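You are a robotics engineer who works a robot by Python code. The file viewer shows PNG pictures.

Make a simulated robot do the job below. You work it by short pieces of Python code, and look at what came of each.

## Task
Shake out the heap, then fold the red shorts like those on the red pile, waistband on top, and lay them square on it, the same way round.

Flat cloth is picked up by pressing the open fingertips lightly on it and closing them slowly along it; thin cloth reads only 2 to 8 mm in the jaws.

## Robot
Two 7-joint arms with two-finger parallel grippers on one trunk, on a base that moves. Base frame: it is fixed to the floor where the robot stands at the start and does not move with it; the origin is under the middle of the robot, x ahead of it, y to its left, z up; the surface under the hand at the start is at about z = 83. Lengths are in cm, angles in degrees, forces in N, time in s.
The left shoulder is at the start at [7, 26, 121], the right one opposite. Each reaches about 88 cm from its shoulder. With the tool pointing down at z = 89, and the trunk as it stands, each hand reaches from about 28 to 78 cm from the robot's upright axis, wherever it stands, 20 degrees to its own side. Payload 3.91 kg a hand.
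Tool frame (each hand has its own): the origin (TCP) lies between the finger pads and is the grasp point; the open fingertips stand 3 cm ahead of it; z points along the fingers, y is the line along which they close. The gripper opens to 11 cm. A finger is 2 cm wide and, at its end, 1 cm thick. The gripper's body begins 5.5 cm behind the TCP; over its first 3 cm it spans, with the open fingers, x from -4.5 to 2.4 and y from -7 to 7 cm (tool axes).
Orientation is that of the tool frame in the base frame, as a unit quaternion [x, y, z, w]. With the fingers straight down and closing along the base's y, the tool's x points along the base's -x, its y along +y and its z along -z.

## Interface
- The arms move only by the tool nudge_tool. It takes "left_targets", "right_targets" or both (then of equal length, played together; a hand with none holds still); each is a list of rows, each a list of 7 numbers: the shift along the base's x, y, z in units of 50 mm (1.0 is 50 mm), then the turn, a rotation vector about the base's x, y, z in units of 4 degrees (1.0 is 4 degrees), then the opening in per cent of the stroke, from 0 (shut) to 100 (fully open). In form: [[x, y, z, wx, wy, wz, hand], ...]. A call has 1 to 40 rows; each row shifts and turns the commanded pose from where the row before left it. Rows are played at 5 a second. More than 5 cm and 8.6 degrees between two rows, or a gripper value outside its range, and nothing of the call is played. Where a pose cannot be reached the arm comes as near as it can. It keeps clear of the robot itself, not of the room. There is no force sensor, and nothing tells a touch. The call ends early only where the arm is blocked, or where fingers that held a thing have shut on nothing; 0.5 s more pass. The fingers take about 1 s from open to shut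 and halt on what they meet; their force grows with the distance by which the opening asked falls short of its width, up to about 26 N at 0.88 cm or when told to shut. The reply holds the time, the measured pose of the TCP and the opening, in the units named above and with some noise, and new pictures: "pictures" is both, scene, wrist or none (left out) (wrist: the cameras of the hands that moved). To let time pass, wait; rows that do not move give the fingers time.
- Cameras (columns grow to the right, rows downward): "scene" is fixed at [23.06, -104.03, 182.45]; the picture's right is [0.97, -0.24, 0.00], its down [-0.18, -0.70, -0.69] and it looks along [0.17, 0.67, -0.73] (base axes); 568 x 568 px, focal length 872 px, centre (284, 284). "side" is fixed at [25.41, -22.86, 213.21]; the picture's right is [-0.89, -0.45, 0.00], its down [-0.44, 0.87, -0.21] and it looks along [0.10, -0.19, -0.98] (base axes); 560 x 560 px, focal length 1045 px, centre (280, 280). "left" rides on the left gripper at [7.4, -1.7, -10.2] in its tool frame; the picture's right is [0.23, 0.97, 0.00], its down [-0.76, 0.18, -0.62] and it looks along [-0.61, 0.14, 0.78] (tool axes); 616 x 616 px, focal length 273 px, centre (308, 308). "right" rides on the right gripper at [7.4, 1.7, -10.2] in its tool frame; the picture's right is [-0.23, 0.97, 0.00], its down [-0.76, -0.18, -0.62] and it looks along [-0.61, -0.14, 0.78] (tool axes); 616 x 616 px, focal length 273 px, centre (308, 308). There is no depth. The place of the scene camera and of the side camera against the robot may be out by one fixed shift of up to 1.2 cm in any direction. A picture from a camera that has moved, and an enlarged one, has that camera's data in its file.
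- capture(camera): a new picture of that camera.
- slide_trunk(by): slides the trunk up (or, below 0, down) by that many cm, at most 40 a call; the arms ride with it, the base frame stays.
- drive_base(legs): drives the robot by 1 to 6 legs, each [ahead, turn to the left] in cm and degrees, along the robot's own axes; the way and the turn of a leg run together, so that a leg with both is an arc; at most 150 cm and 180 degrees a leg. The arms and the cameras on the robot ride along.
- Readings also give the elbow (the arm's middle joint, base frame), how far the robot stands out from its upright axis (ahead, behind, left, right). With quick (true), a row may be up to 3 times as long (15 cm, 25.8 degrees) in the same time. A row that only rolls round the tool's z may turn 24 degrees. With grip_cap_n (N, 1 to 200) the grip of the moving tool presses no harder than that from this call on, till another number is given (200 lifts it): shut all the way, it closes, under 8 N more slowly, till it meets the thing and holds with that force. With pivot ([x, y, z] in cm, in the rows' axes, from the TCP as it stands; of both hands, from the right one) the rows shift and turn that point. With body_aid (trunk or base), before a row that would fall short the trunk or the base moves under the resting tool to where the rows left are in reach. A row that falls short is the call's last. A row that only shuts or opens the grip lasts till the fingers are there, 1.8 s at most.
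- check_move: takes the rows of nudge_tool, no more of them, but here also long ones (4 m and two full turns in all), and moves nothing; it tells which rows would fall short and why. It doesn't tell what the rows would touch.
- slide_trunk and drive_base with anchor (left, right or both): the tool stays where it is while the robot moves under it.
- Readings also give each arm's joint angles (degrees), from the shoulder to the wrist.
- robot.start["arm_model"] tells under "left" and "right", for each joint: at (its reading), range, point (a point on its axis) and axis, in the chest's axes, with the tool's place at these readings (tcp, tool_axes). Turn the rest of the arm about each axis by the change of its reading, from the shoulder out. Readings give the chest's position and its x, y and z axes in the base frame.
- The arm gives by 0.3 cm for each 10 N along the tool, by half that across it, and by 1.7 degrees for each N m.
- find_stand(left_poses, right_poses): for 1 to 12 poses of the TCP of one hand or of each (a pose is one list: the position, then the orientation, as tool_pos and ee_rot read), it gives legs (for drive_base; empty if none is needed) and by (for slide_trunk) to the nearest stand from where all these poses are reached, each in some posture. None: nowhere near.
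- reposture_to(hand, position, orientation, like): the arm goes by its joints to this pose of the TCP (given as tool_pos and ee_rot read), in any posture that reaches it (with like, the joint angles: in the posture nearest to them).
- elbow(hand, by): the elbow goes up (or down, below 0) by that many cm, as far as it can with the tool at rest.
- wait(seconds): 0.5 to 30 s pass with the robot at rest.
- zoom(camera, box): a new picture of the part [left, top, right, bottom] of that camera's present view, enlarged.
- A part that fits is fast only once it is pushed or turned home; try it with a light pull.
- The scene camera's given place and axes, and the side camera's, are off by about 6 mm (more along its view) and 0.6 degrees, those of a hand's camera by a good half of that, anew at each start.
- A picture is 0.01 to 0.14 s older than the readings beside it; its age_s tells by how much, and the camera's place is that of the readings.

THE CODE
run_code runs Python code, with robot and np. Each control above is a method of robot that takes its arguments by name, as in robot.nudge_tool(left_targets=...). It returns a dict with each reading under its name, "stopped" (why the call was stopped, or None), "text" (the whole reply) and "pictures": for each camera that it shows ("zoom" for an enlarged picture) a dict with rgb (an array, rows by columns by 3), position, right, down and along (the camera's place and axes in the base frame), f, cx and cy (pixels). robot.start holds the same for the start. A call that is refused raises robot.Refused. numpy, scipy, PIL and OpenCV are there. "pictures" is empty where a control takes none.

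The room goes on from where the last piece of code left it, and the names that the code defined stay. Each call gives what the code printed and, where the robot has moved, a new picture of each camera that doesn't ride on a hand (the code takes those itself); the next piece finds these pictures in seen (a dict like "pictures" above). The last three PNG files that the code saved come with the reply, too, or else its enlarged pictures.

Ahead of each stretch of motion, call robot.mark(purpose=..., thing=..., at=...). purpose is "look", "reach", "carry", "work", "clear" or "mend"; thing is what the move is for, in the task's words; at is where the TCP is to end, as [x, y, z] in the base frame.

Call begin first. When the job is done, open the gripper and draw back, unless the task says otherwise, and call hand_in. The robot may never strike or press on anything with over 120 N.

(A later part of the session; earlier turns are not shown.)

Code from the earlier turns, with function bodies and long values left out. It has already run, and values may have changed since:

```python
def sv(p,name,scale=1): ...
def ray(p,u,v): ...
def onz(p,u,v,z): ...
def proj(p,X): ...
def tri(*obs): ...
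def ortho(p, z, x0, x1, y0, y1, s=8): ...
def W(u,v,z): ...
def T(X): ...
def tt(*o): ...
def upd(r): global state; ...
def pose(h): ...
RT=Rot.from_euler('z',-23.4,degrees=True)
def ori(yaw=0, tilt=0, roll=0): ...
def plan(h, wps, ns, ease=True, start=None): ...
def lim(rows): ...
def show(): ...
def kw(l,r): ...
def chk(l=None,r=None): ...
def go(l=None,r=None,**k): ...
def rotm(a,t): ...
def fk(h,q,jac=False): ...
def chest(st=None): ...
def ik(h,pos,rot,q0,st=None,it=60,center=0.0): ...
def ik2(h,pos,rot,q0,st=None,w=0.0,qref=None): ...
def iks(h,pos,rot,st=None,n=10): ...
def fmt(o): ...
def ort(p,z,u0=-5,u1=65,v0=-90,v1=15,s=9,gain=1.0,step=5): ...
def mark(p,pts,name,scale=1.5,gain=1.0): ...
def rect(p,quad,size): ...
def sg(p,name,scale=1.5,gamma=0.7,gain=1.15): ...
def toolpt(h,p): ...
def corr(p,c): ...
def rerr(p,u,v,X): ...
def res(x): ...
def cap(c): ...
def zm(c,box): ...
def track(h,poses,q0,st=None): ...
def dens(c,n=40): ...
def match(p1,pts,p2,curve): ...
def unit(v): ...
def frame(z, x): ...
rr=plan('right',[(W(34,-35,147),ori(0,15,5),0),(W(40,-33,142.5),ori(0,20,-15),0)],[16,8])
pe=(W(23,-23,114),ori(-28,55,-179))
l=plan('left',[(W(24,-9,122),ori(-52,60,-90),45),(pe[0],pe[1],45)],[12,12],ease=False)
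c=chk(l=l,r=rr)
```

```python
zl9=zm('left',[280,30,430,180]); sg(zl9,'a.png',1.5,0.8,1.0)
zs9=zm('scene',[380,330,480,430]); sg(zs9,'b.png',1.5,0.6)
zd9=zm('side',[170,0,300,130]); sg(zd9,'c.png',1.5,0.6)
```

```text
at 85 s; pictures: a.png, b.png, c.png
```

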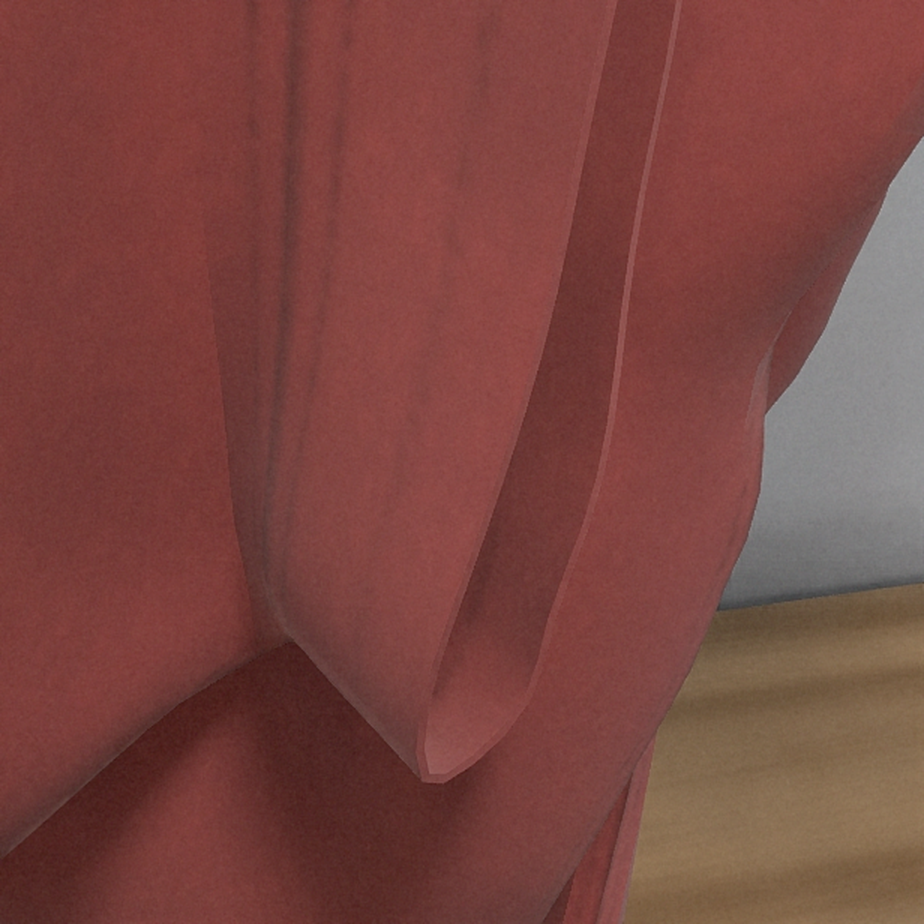

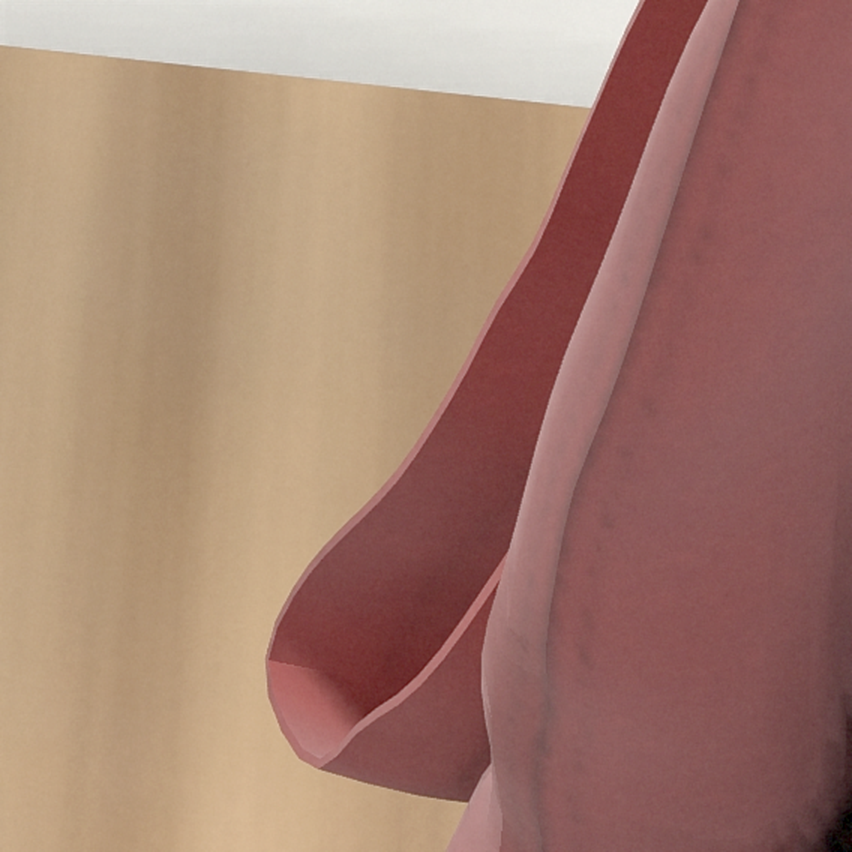

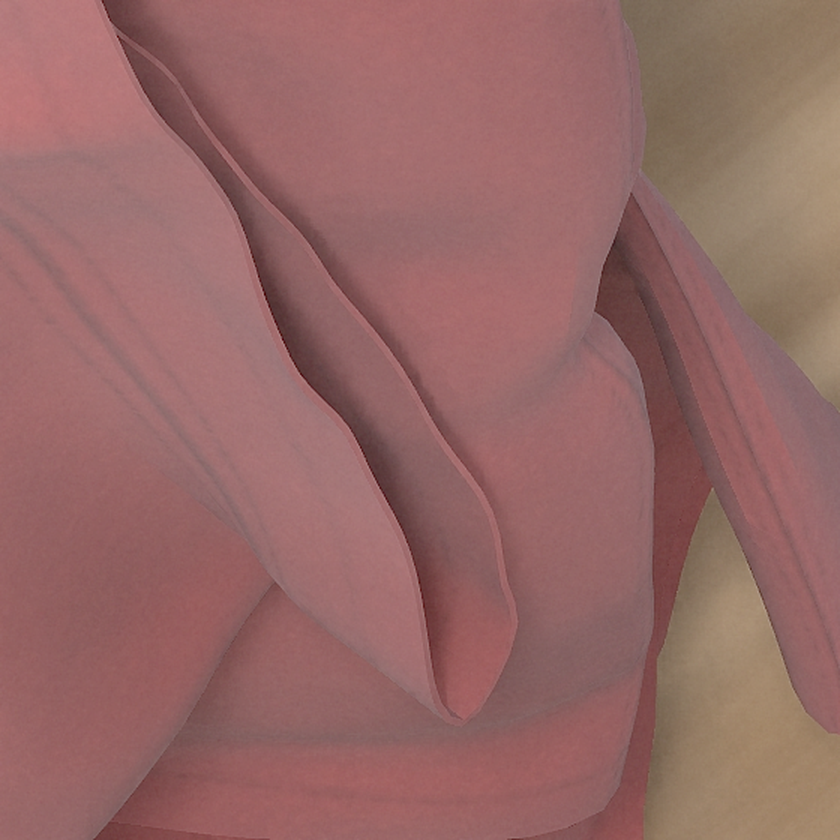

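```python
print('corner',tt((zl9,430/1.5,778/1.5),(zs9,268/1.5,662/1.5),(zd9,455/1.5,720/1.5)))
print('corner2',tt((zl9,526/1.5,705/1.5),(zs9,318/1.5,762/1.5),(zd9,515/1.5,625/1.5)))
print('band end',tt((zl9,285/1.5,635/1.5),(zd9,278/1.5,582/1.5)))
print('left rim'); El=match(zs9,np.array([(290,600),(345,530),(420,445),(500,305),(580,140)])/1.5,zl9,np.array([(422,760),(432,690),(465,580),(510,465),(545,345),(580,185),(612,0)])/1.5)
print('right rim'); Er=match(zs9,np.array([(365,722),(425,675),(500,570)])/1.5,zl9,np.array([(528,700),(545,630),(585,525),(612,420),(630,270),(680,0)])/1.5)
```

```text
corner (array([ 34.64, -31.92, 109.19]), [0.09, 0.07, 0.16])
corner2 (array([ 35.23, -33.55, 109.55]), [0.06, 0.04, 0.09])
band end (array([ 38.98, -31.77, 107.42]), [0.29, 0.29])
left rim
(193, 400) [ 34.72 -31.66 110.08] [0.0, 0.0] [286. 476.]
(230, 353) [ 35.18 -31.78 111.73] [0.0, 0.0] [314. 377.]
(280, 297) [ 35.79 -32.08 113.88] [0.0, 0.0] [365. 222.]
(333, 203) [ 36.37 -31.86 116.28] [0.0, 0.0] [406.  12.]
(387, 93) [ 36.42 -30.95 117.2 ] [0.88, 0.88] [408.   0.]
right rim
(243, 481) [ 35.62 -33.65 110.64] [0.0, 0.0] [371. 401.]
(283, 450) [ 36.15 -33.87 111.99] [0.0, 0.0] [400. 310.]
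(333, 380) [ 36.75 -33.61 113.76] [0.01, 0.01] [420. 180.]
at 85 s; pictures: none, as the robot has not moved
```

```python
print('inner kink',tt((zl9,770/1.5,350/1.5),(zd9,598/1.5,315/1.5)))
Bc=np.array([34.9,-32.55,109.3]); f1=unit([0.33,-0.03,0.94])
for yaw,tl in ((3,66),(-3,65),(-8,62)):
    RB=ori(yaw,tl,180); zB=(RT.inv()*RB).as_matrix()[:,2]
    gB=Bc+1.9*f1+0.1*zB
    l=plan('left',[(W(*(gB-7*zB)),RB,45)],[6]); l3=plan('left',[(W(*gB),RB,45)],[4],start=(W(*(gB-7*zB)),RB))
    c=chk(l=l+l3)
    if 'every row' in c['text']:
        go(l=l)
        zl10=zm('left',[170,100,430,360]); yB=(RT.inv()*RB).as_matrix()[:,1]
        mark(zl10,[W(*(gB+3*zB+s_*2.45*yB)) for s_ in (-1,1)]+[W(*gB)],'a.png',1.5,1.4)
        break
```

```text
inner kink (array([ 37.87, -37.39, 111.77]), [0.09, 0.09])
[(np.float64(2.59), np.float64(7.24))]
left hand would fall short: row 4, 5, 6 (row 4: joint 2, 5 at its end (1 is at the shoulder); short by 2.3 cm and 7.0 degrees; another posture of the arm reaches the last pose; with body_aid the robot looks for a place from which the rows are in reach)
[(np.float64(2.47), np.float64(5.92))]
left hand would fall short: row 5, 6 (row 5: joint 2, 5 at its end (1 is at the shoulder); short by 1.9 cm and 5.0 degrees; another posture of the arm reaches the last pose; with body_aid the robot looks for a place from which the rows are in reach)
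[(np.float64(2.4), np.float64(4.65))]
every row is in reach
left uvz [ 29.45 -31.66 114.36] zax [ 0.87 -0.13 -0.47] yax [-0.14 -0.99  0.01] w 4.93 q [105.2, -20.8, -133.1, 108.9, -81.4, -51.5, 49.1] elbow [ 16.11 -19.61 146.9 ]
right uvz [ 40.02 -33.08 142.46] zax [ 0.34 -0.   -0.94] yax [0.24 0.97 0.08] w 0.32 q [129.5, -10.5, -121.5, 50.5, -74.0, 37.0, 163.5] elbow [ 10.47 -46.35 162.  ]
base [-24.86 -28.07] -2.4 chest z 139.92 t 86.6 stopped None
at 87 s; pictures: scene, side, a.png
```

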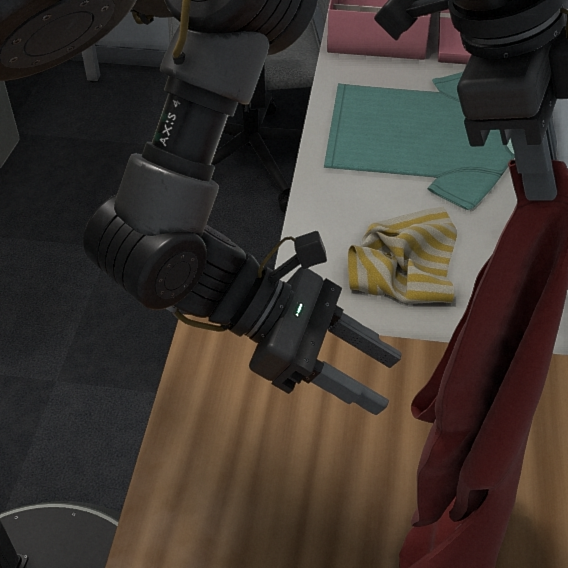

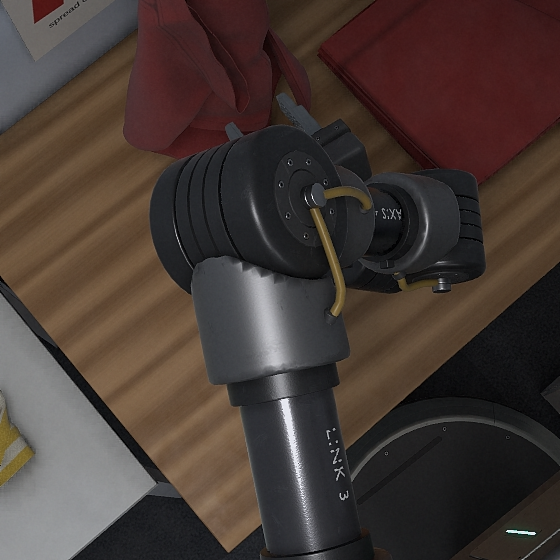

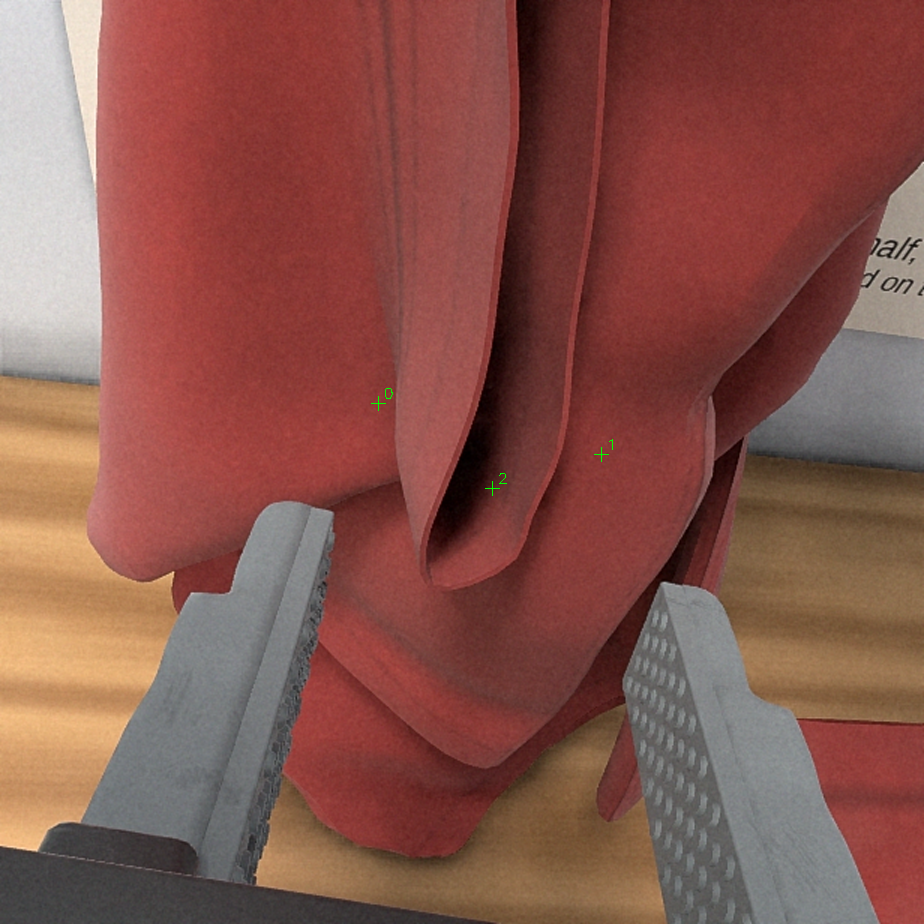

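```python
gB2=gB+np.array([0.05,0.35,0])
l=plan('left',[(W(*gB2),RB,45)],[4])+[[0,0,0,0,0,0,0]]
go(l=l)
zl11=zm('left',[170,100,430,360]); sg(zl11,'a.png',1.5,0.8,1.0)
```

```text
left uvz [ 35.64 -32.31 111.  ] zax [ 0.88 -0.12 -0.46] yax [-0.14 -0.99 -0.01] w 0.41 q [96.0, -10.6, -128.1, 94.2, -65.3, -58.0, 16.3] elbow [ 19.27 -13.56 141.9 ]
right uvz [ 40.03 -33.11 142.45] zax [ 0.34 -0.   -0.94] yax [0.24 0.97 0.08] w 0.32 q [129.5, -10.5, -121.5, 50.5, -74.0, 37.0, 163.5] elbow [ 10.47 -46.35 162.  ]
base [-24.86 -28.07] -2.4 chest z 139.94 t 90.8 stopped None
at 91 s; pictures: scene, side, a.png
```

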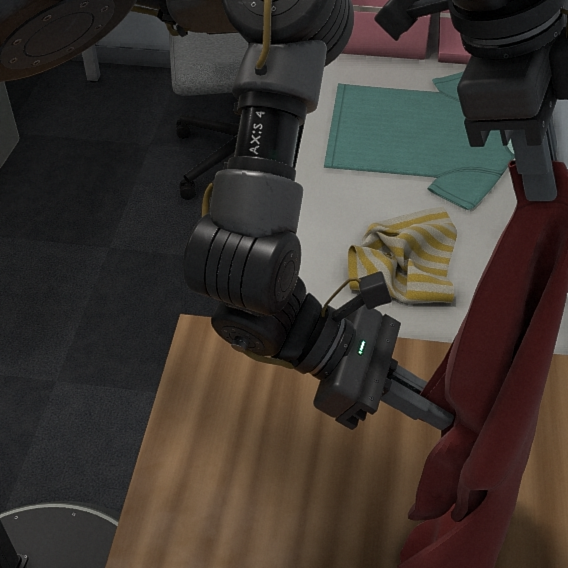

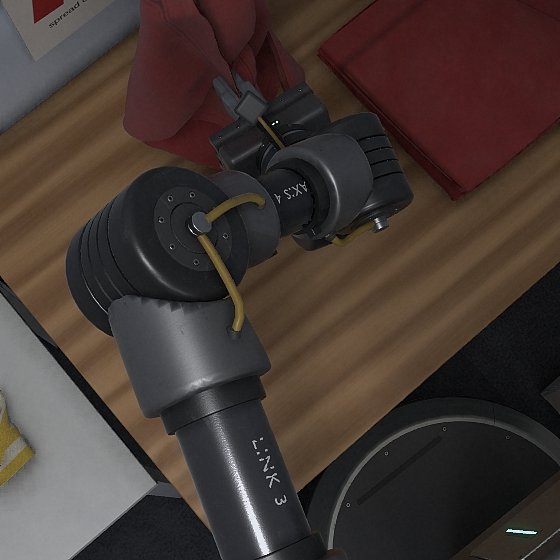

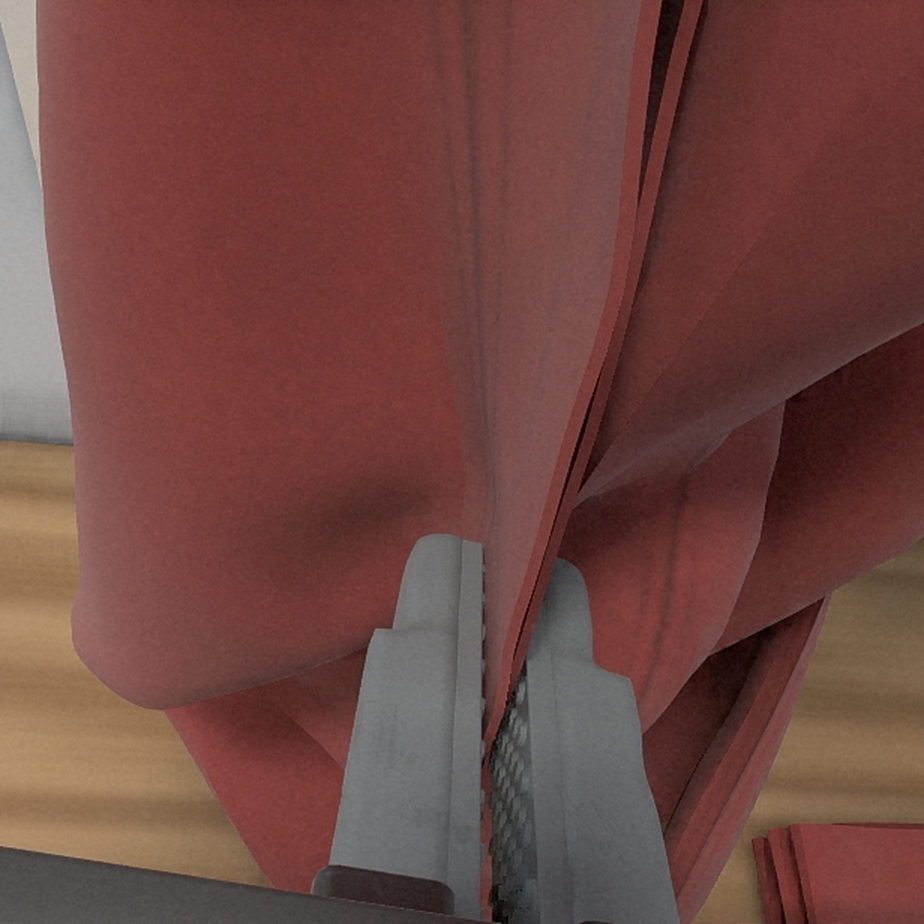

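```python
robot.mark(purpose='work',thing='the red shorts (spread them by the waistband)',at=[float(x) for x in W(34,-5,140)])
l=plan('left',[(W(31,-20,116),ori(-40,52,180),0)],[8])
rr=plan('right',[(W(37,-36,143),ori(0,18,30),0)],[8])
c=chk(l=l,r=rr)
if 'every row' in c['text']:
    go(l=l,r=rr); sg(cap('left'),'l.png',1.3,0.8,1.0); sg(zm('scene',[248,150,568,470]),'a.png',1.5)
```

```text
[(np.float64(2.17), np.float64(5.18)), (np.float64(0.65), np.float64(6.89))]
every row is in reach
left uvz [ 30.99 -19.94 115.96] zax [ 0.6  -0.51 -0.62] yax [-0.64 -0.77  0.  ] w 0.41 q [100.9, 34.8, -123.6, 121.8, -16.9, -38.3, -63.2] elbow [ 16.08  15.46 144.4 ]
right uvz [ 36.97 -35.87 143.  ] zax [ 0.3   0.   -0.95] yax [-0.47  0.87 -0.15] w 0.32 q [136.0, -4.0, -125.3, 66.9, -65.3, 40.5, 129.2] elbow [  8.27 -50.58 165.6 ]
base [-24.86 -28.07] -2.4 chest z 139.85 t 93.8 stopped None
at 94 s; pictures: scene, side, l.png, a.png
```

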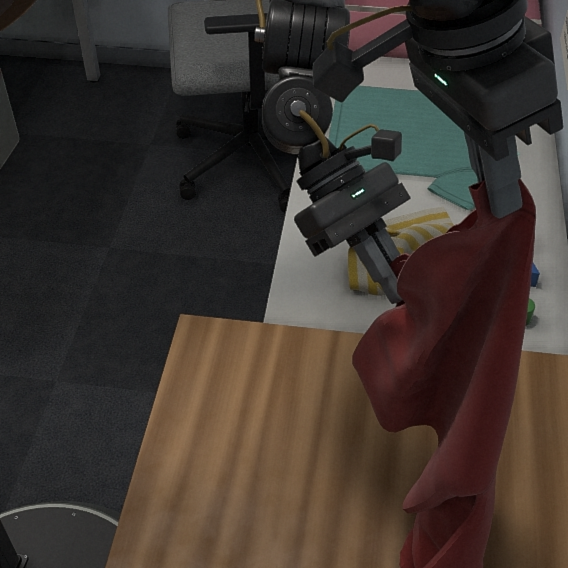

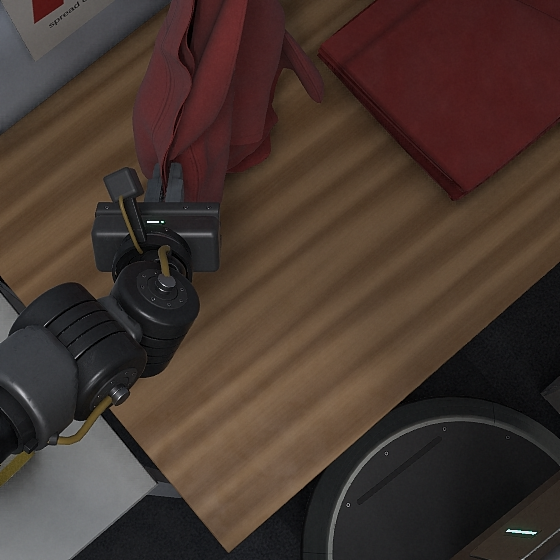

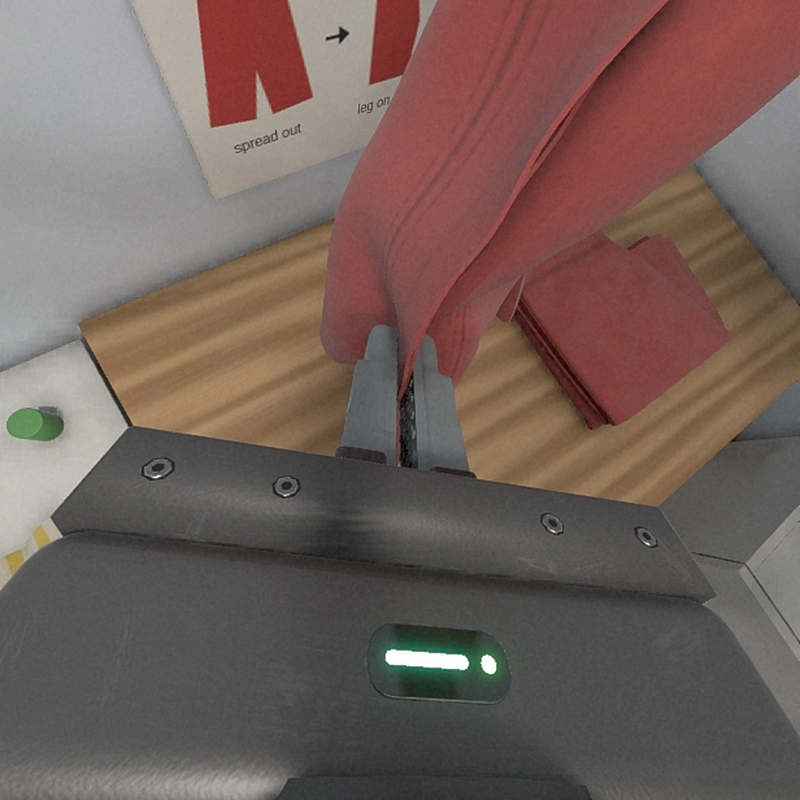

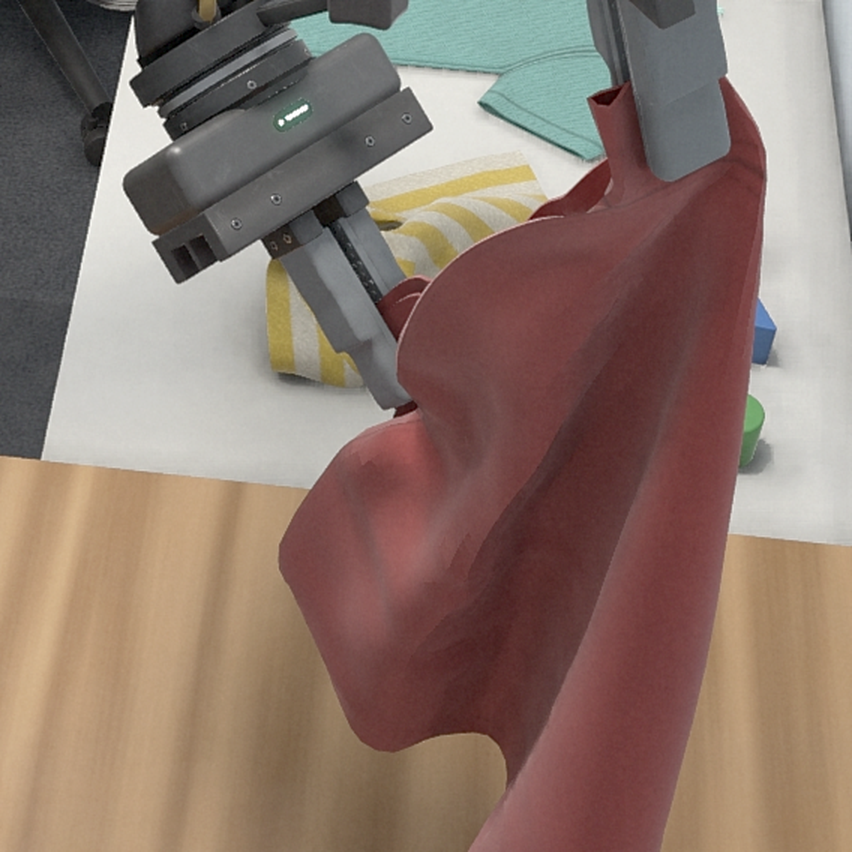

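```python
sg(zm('left',[260,180,410,330]),'a.png',1.5,0.7,1.1)
sg(zm('scene',[360,235,460,335]),'b.png',1.5,0.6)
sg(zm('side',[130,100,250,220]),'c.png',1.5,0.6)
```

```text
at 96 s; pictures: a.png, b.png, c.png
```

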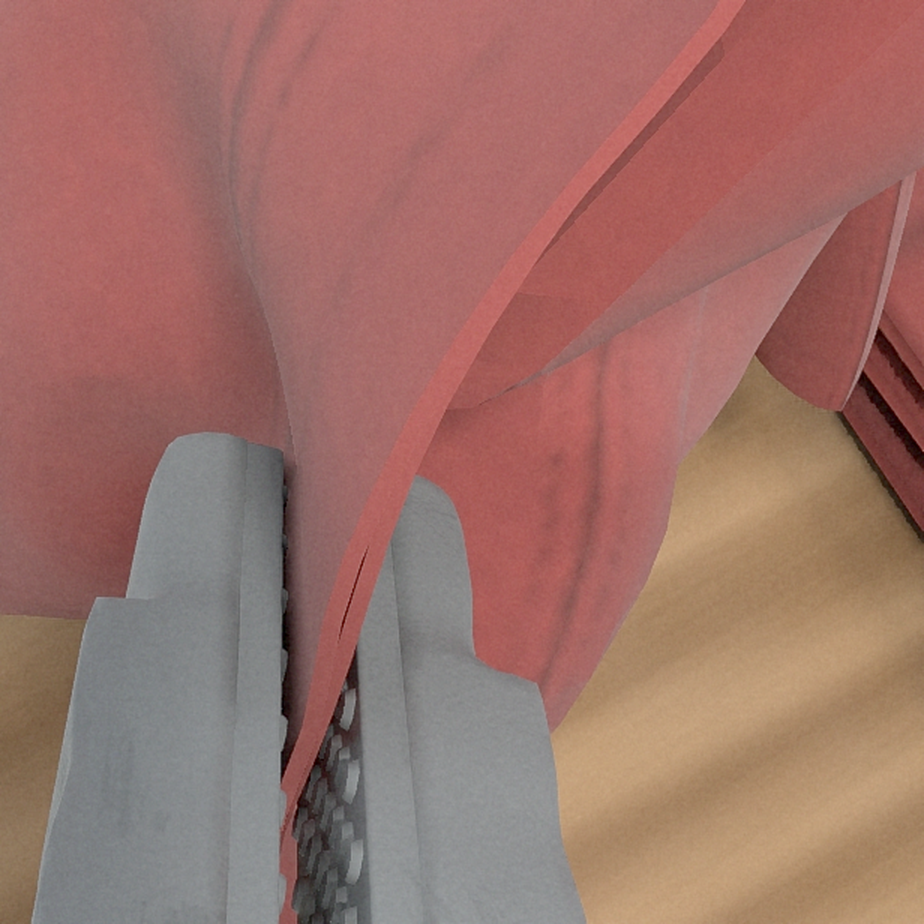

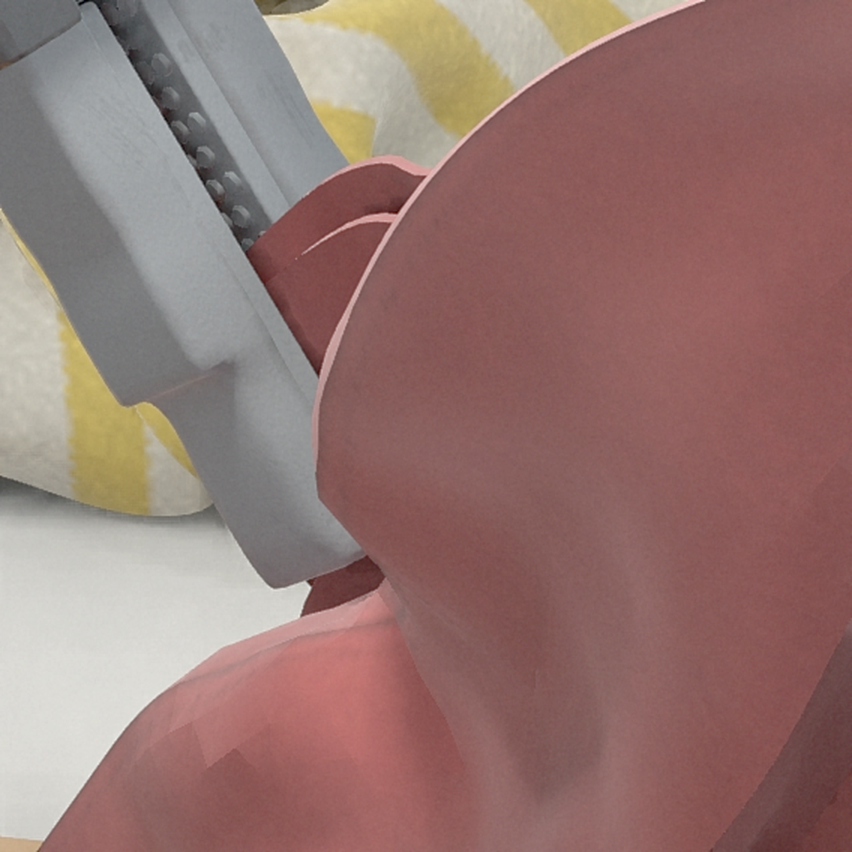

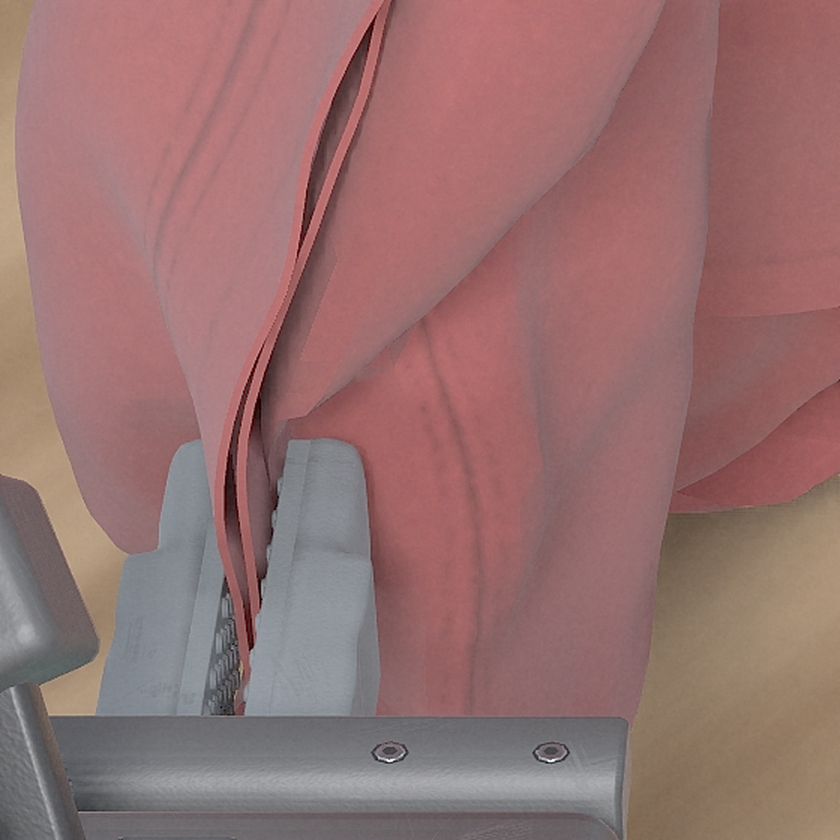

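```python
robot.mark(purpose='work',thing='the red shorts (spread them by the waistband)',at=[float(x) for x in W(31,-9.5,123)])
l=plan('left',[(W(31,-9.5,123),ori(-65,20,180),0)],[9])
c=chk(l=l)
if 'every row' in c['text']:
    go(l=l,grip_cap_n=6); sg(cap('left'),'l.png',1.3,0.8,1.0); sg(zm('scene',[248,100,568,420]),'a.png',1.5); sg(zm('right',[190,100,450,360]),'b.png',1.2)
```

```text
[(np.float64(1.68), np.float64(5.38))]
every row is in reach
left uvz [ 30.94  -9.61 123.24] zax [ 0.14 -0.31 -0.94] yax [-0.91 -0.42  0.  ] w 0.5 q [121.6, 35.7, -125.5, 107.4, -46.5, 16.6, -78.4] elbow [ 12.14  16.26 155.3 ]
right uvz [ 36.95 -35.63 142.88] zax [ 0.31  0.01 -0.95] yax [-0.47  0.87 -0.14] w 0.34 q [135.8, -3.7, -124.8, 67.4, -64.9, 39.8, 129.6] elbow [  8.35 -50.76 165.6 ]
base [-24.86 -28.07] -2.4 chest z 139.93 t 98.3 stopped None
at 100 s; pictures: scene, side, l.png, a.png, b.png
```

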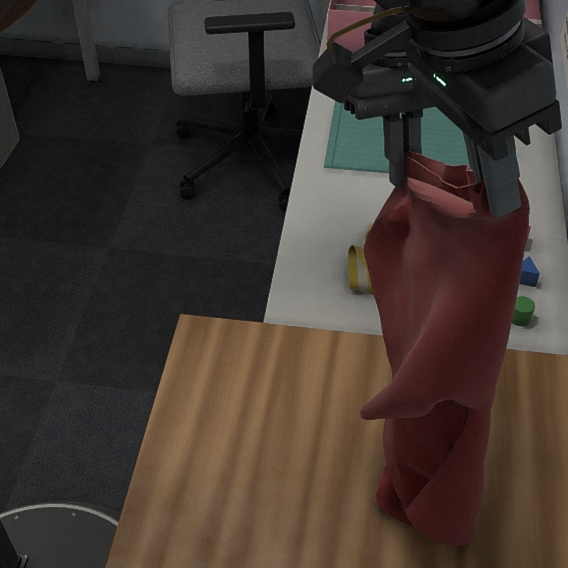

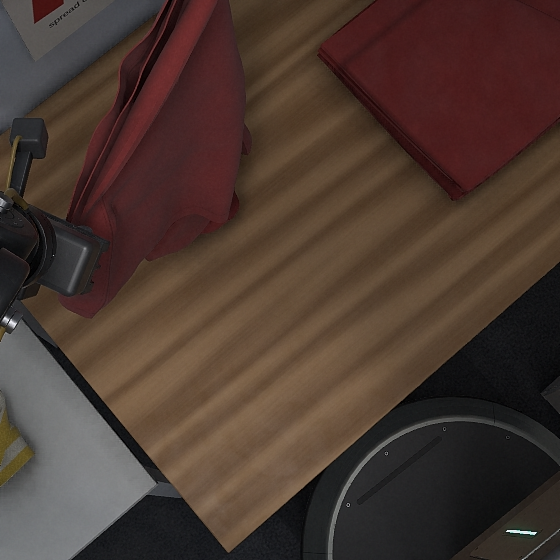

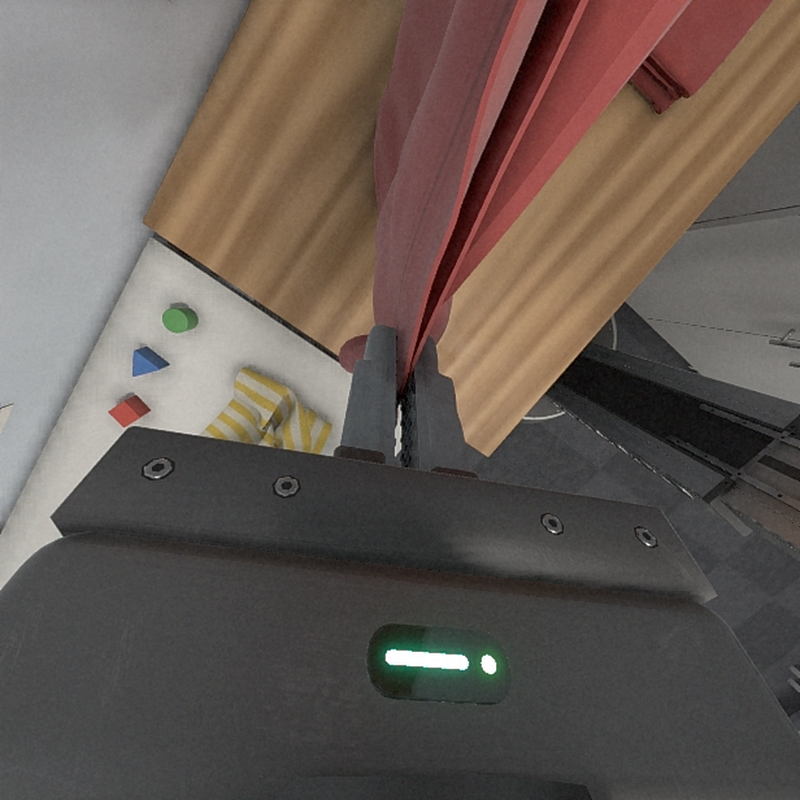

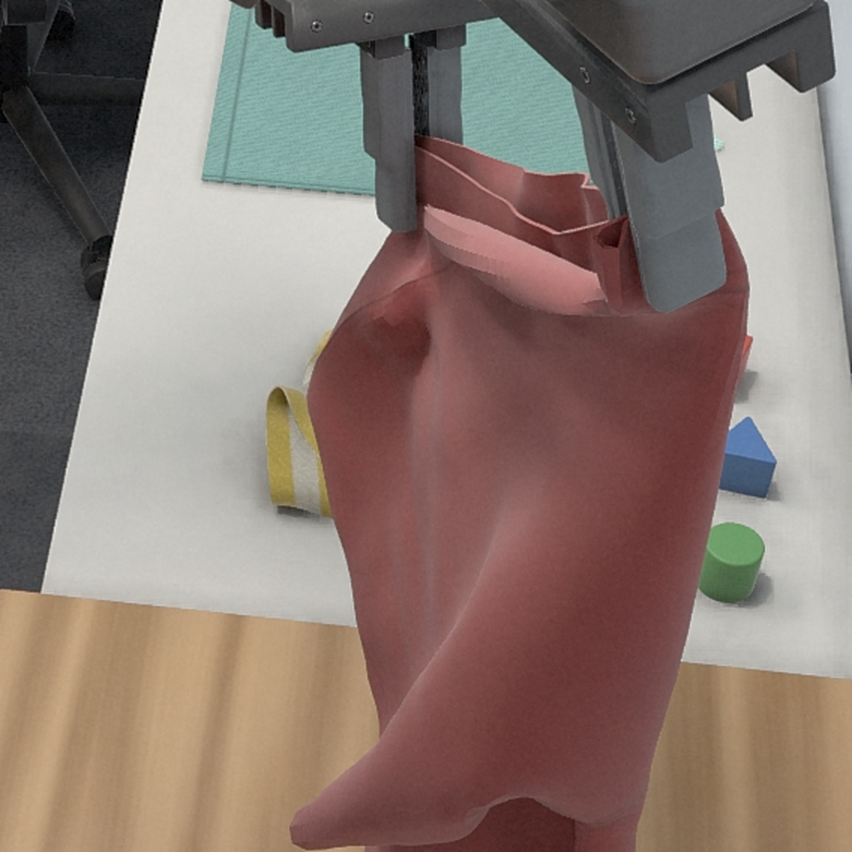

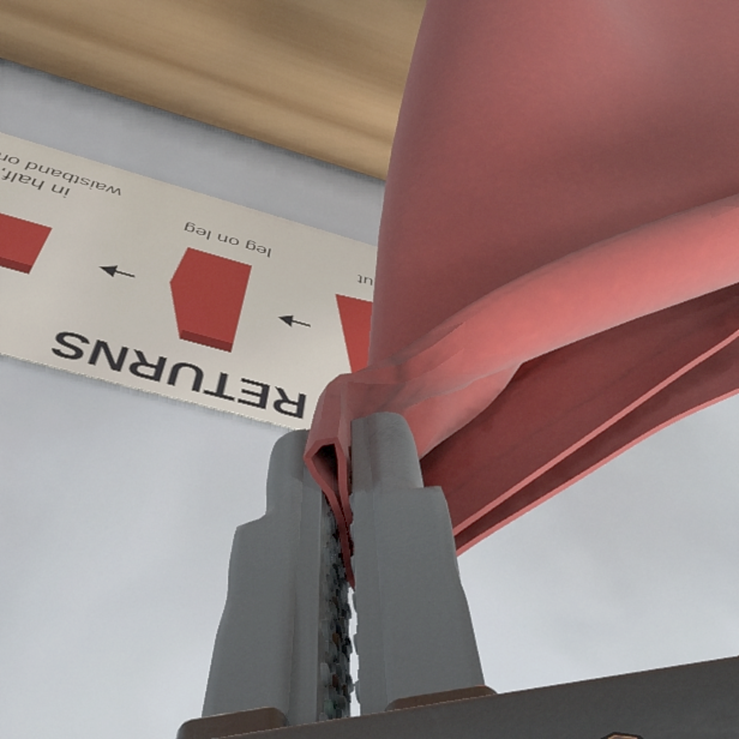

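```python
robot.mark(purpose='mend',thing='the red shorts (free a fold caught with the waist corner)',at=[float(x) for x in W(31,-9.5,123)])
go(l=[[0,0,0,0,0,0,0]],grip_cap_n=2.5); sg(zm('left',[220,120,440,340]),'l.png',1.3,0.8,1.0); sg(zm('scene',[340,110,540,310]),'a.png',1.5)
```

```text
left uvz [ 31.02  -9.54 123.14] zax [ 0.14 -0.31 -0.94] yax [-0.91 -0.42  0.  ] w 0.52 q [121.6, 35.4, -125.7, 107.0, -46.8, 16.9, -78.7] elbow [ 12.22  16.08 155.3 ]
right uvz [ 36.95 -35.72 142.92] zax [ 0.3   0.   -0.95] yax [-0.47  0.87 -0.15] w 0.34 q [135.9, -3.9, -125.0, 67.2, -65.1, 40.1, 129.3] elbow [  8.31 -50.67 165.7 ]
base [-24.86 -28.07] -2.4 chest z 139.93 t 100.2 stopped None
at 101 s; pictures: scene, side, l.png, a.png
```

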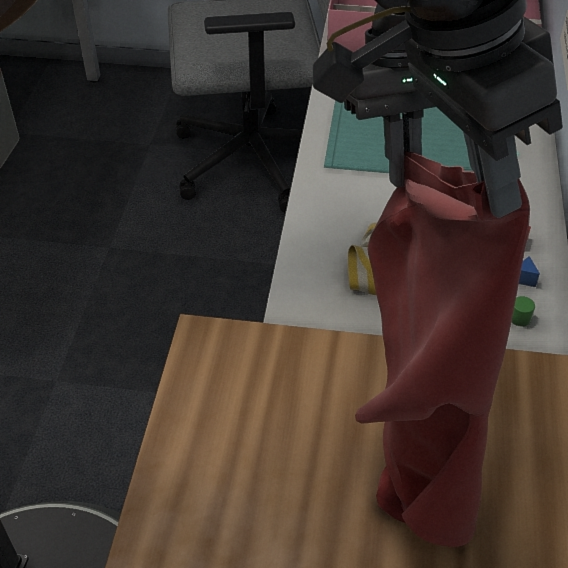

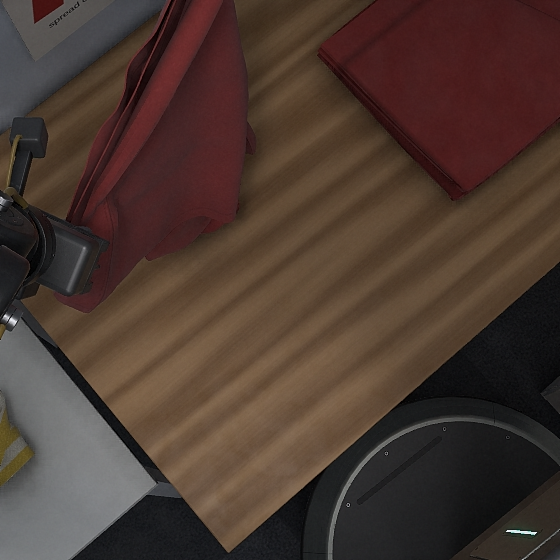

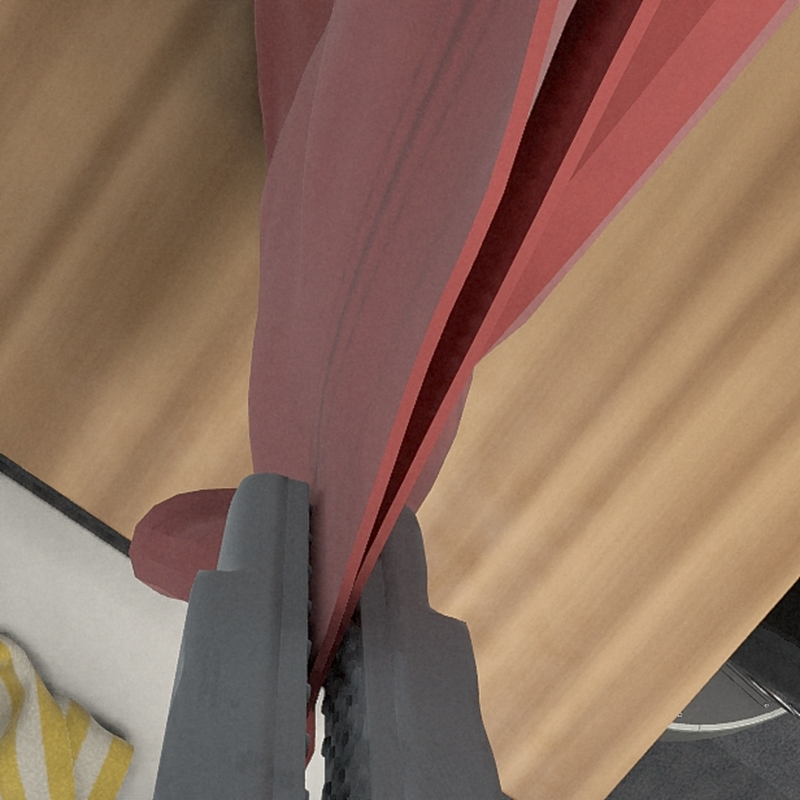

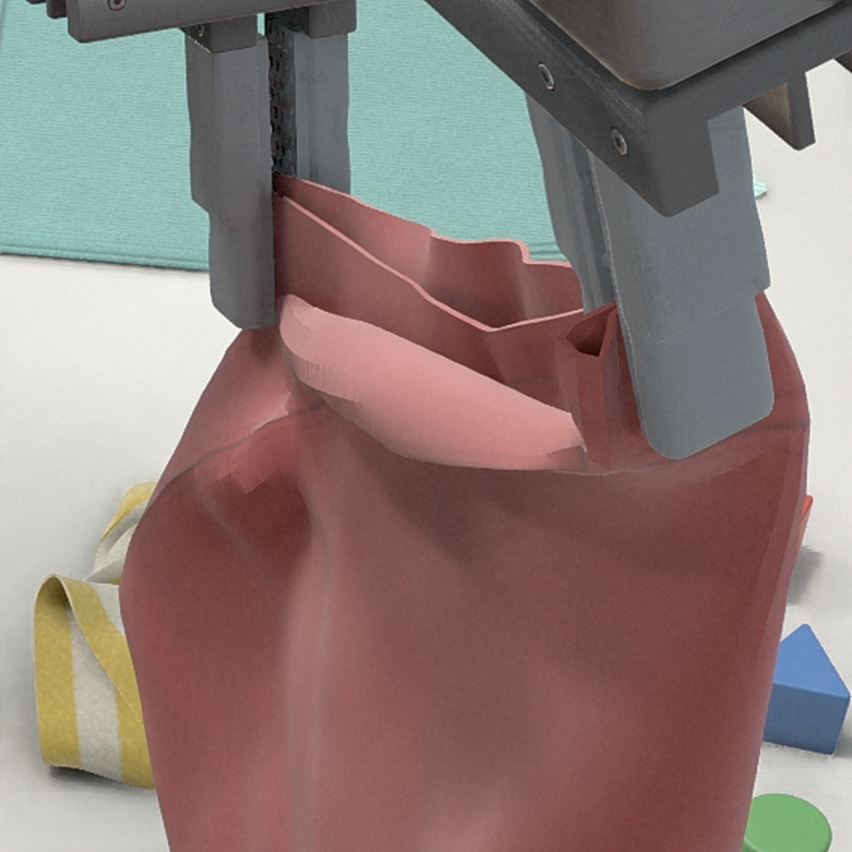

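```python
l=plan('left',[(W(31,-8,123.2),ori(-70,8,180),0)],[4])
go(l=l); sg(zm('left',[220,120,440,340]),'l.png',1.3,0.8,1.0); sg(zm('scene',[340,110,540,310]),'a.png',1.5)
```

```text
left uvz [ 31.01  -8.08 123.22] zax [ 0.05 -0.14 -0.99] yax [-0.94 -0.34 -0.  ] w 0.47 q [122.2, 29.6, -126.0, 101.9, -56.9, 22.5, -85.5] elbow [ 13.51  12.6  156.5 ]
right uvz [ 36.99 -35.87 142.92] zax [ 0.3   0.   -0.95] yax [-0.48  0.87 -0.15] w 0.34 q [135.9, -4.0, -125.3, 67.0, -65.2, 40.3, 129.0] elbow [  8.27 -50.58 165.7 ]
base [-24.86 -28.07] -2.4 chest z 139.9 t 103.6 stopped None
at 104 s; pictures: scene, side, l.png, a.png
```

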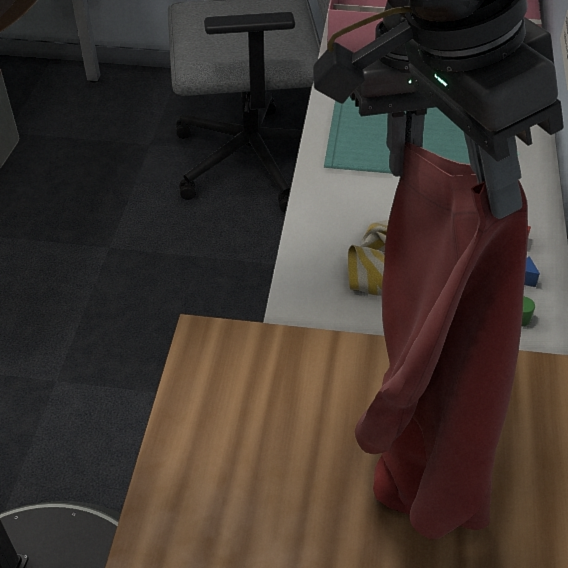

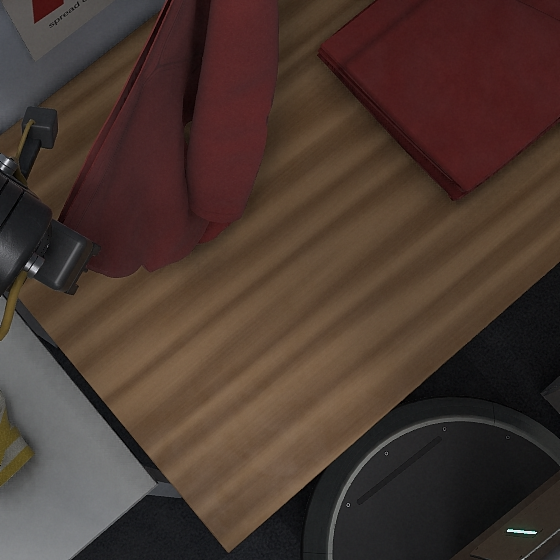

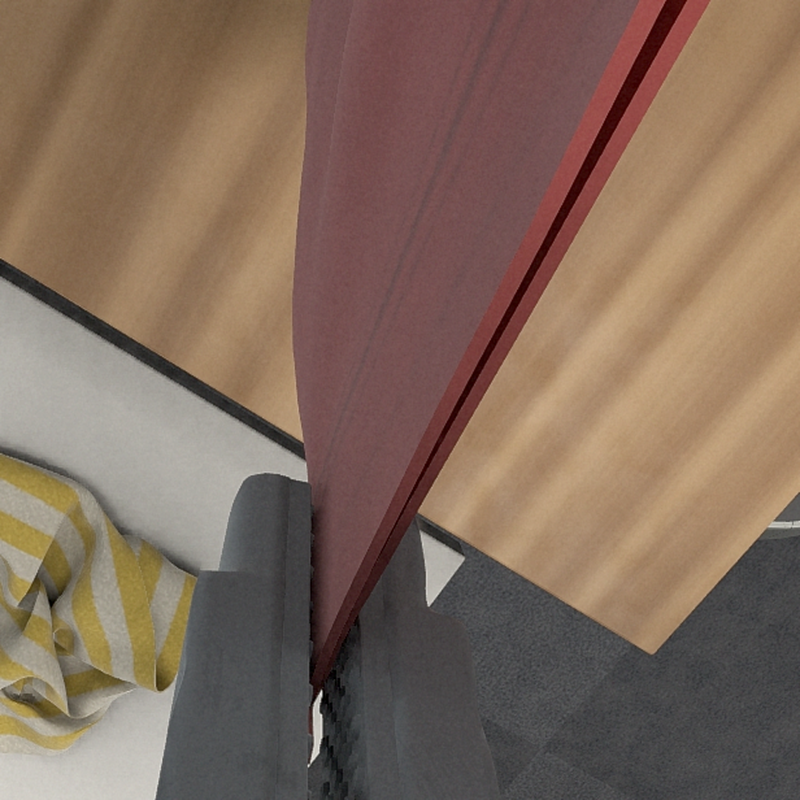

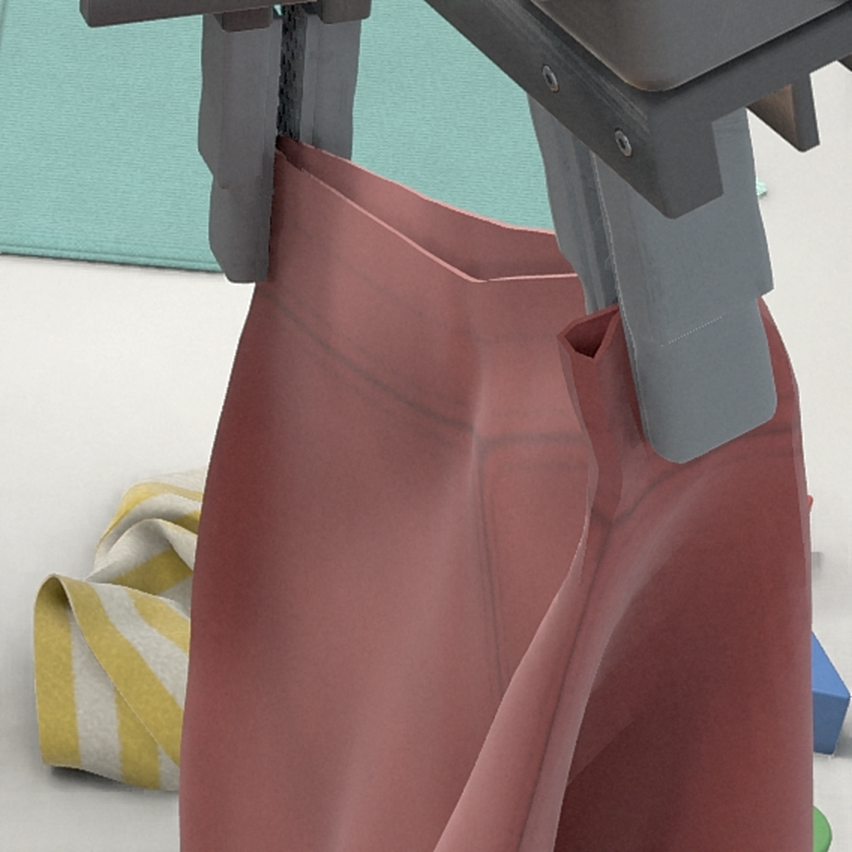

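```python
robot.mark(purpose='work',thing='the red shorts (spread them by the waistband)',at=[float(x) for x in W(31,-5,139)])
l=plan('left',[(W(31,-6.5,131),ori(0,8,95),0),(W(31,-5,139),ori(0,10,90),0)],[5,5])
rr=plan('right',[(W(34,-38.5,141),ori(0,14,60),0),(W(31,-39,139),ori(0,10,90),0)],[5,5])
def seps(l,rr): return [round(float(np.linalg.norm(pose('right')[0]+5*np.sum(np.array(rr)[:i,:3],0)-pose('left')[0]-5*np.sum(np.array(l)[:i,:3],0))),1) for i in range(0,len(l)+1)]
print(seps(l,rr))
c=chk(l=l,r=rr)
if 'every row' in c['text']:
    go(l=l,r=rr,grip_cap_n=200); upd(robot.wait(seconds=0.5)); sg(cap('left'),'l.png',1.3,0.8,1.0); sg(cap('right'),'r.png',1.3,0.8,1.0)
```

```text
[34.6, 34.4, 34.2, 33.9, 33.8, 33.7, 33.6, 33.6, 33.8, 33.9, 34.0]
[(np.float64(1.92), np.float64(4.25)), (np.float64(1.07), np.float64(7.12))]
every row is in reach
left uvz [ 30.97  -4.89 138.82] zax [ 0.17  0.01 -0.99] yax [-0.99 -0.01 -0.17] w 0.32 q [140.6, 26.0, -127.1, 97.4, -69.7, 33.2, -112.1] elbow [  7.22  10.75 165.8 ]
right uvz [ 31.   -38.94 139.14] zax [ 0.17  0.   -0.99] yax [-0.99  0.01 -0.17] w 0.32 q [140.4, 2.9, -129.2, 87.0, -54.6, 42.3, 81.5] elbow [  6.35 -55.22 167.9 ]
base [-24.86 -28.07] -2.4 chest z 139.93 t 107.0 stopped None
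at 108 s; pictures: scene, side, l.png, r.png
```

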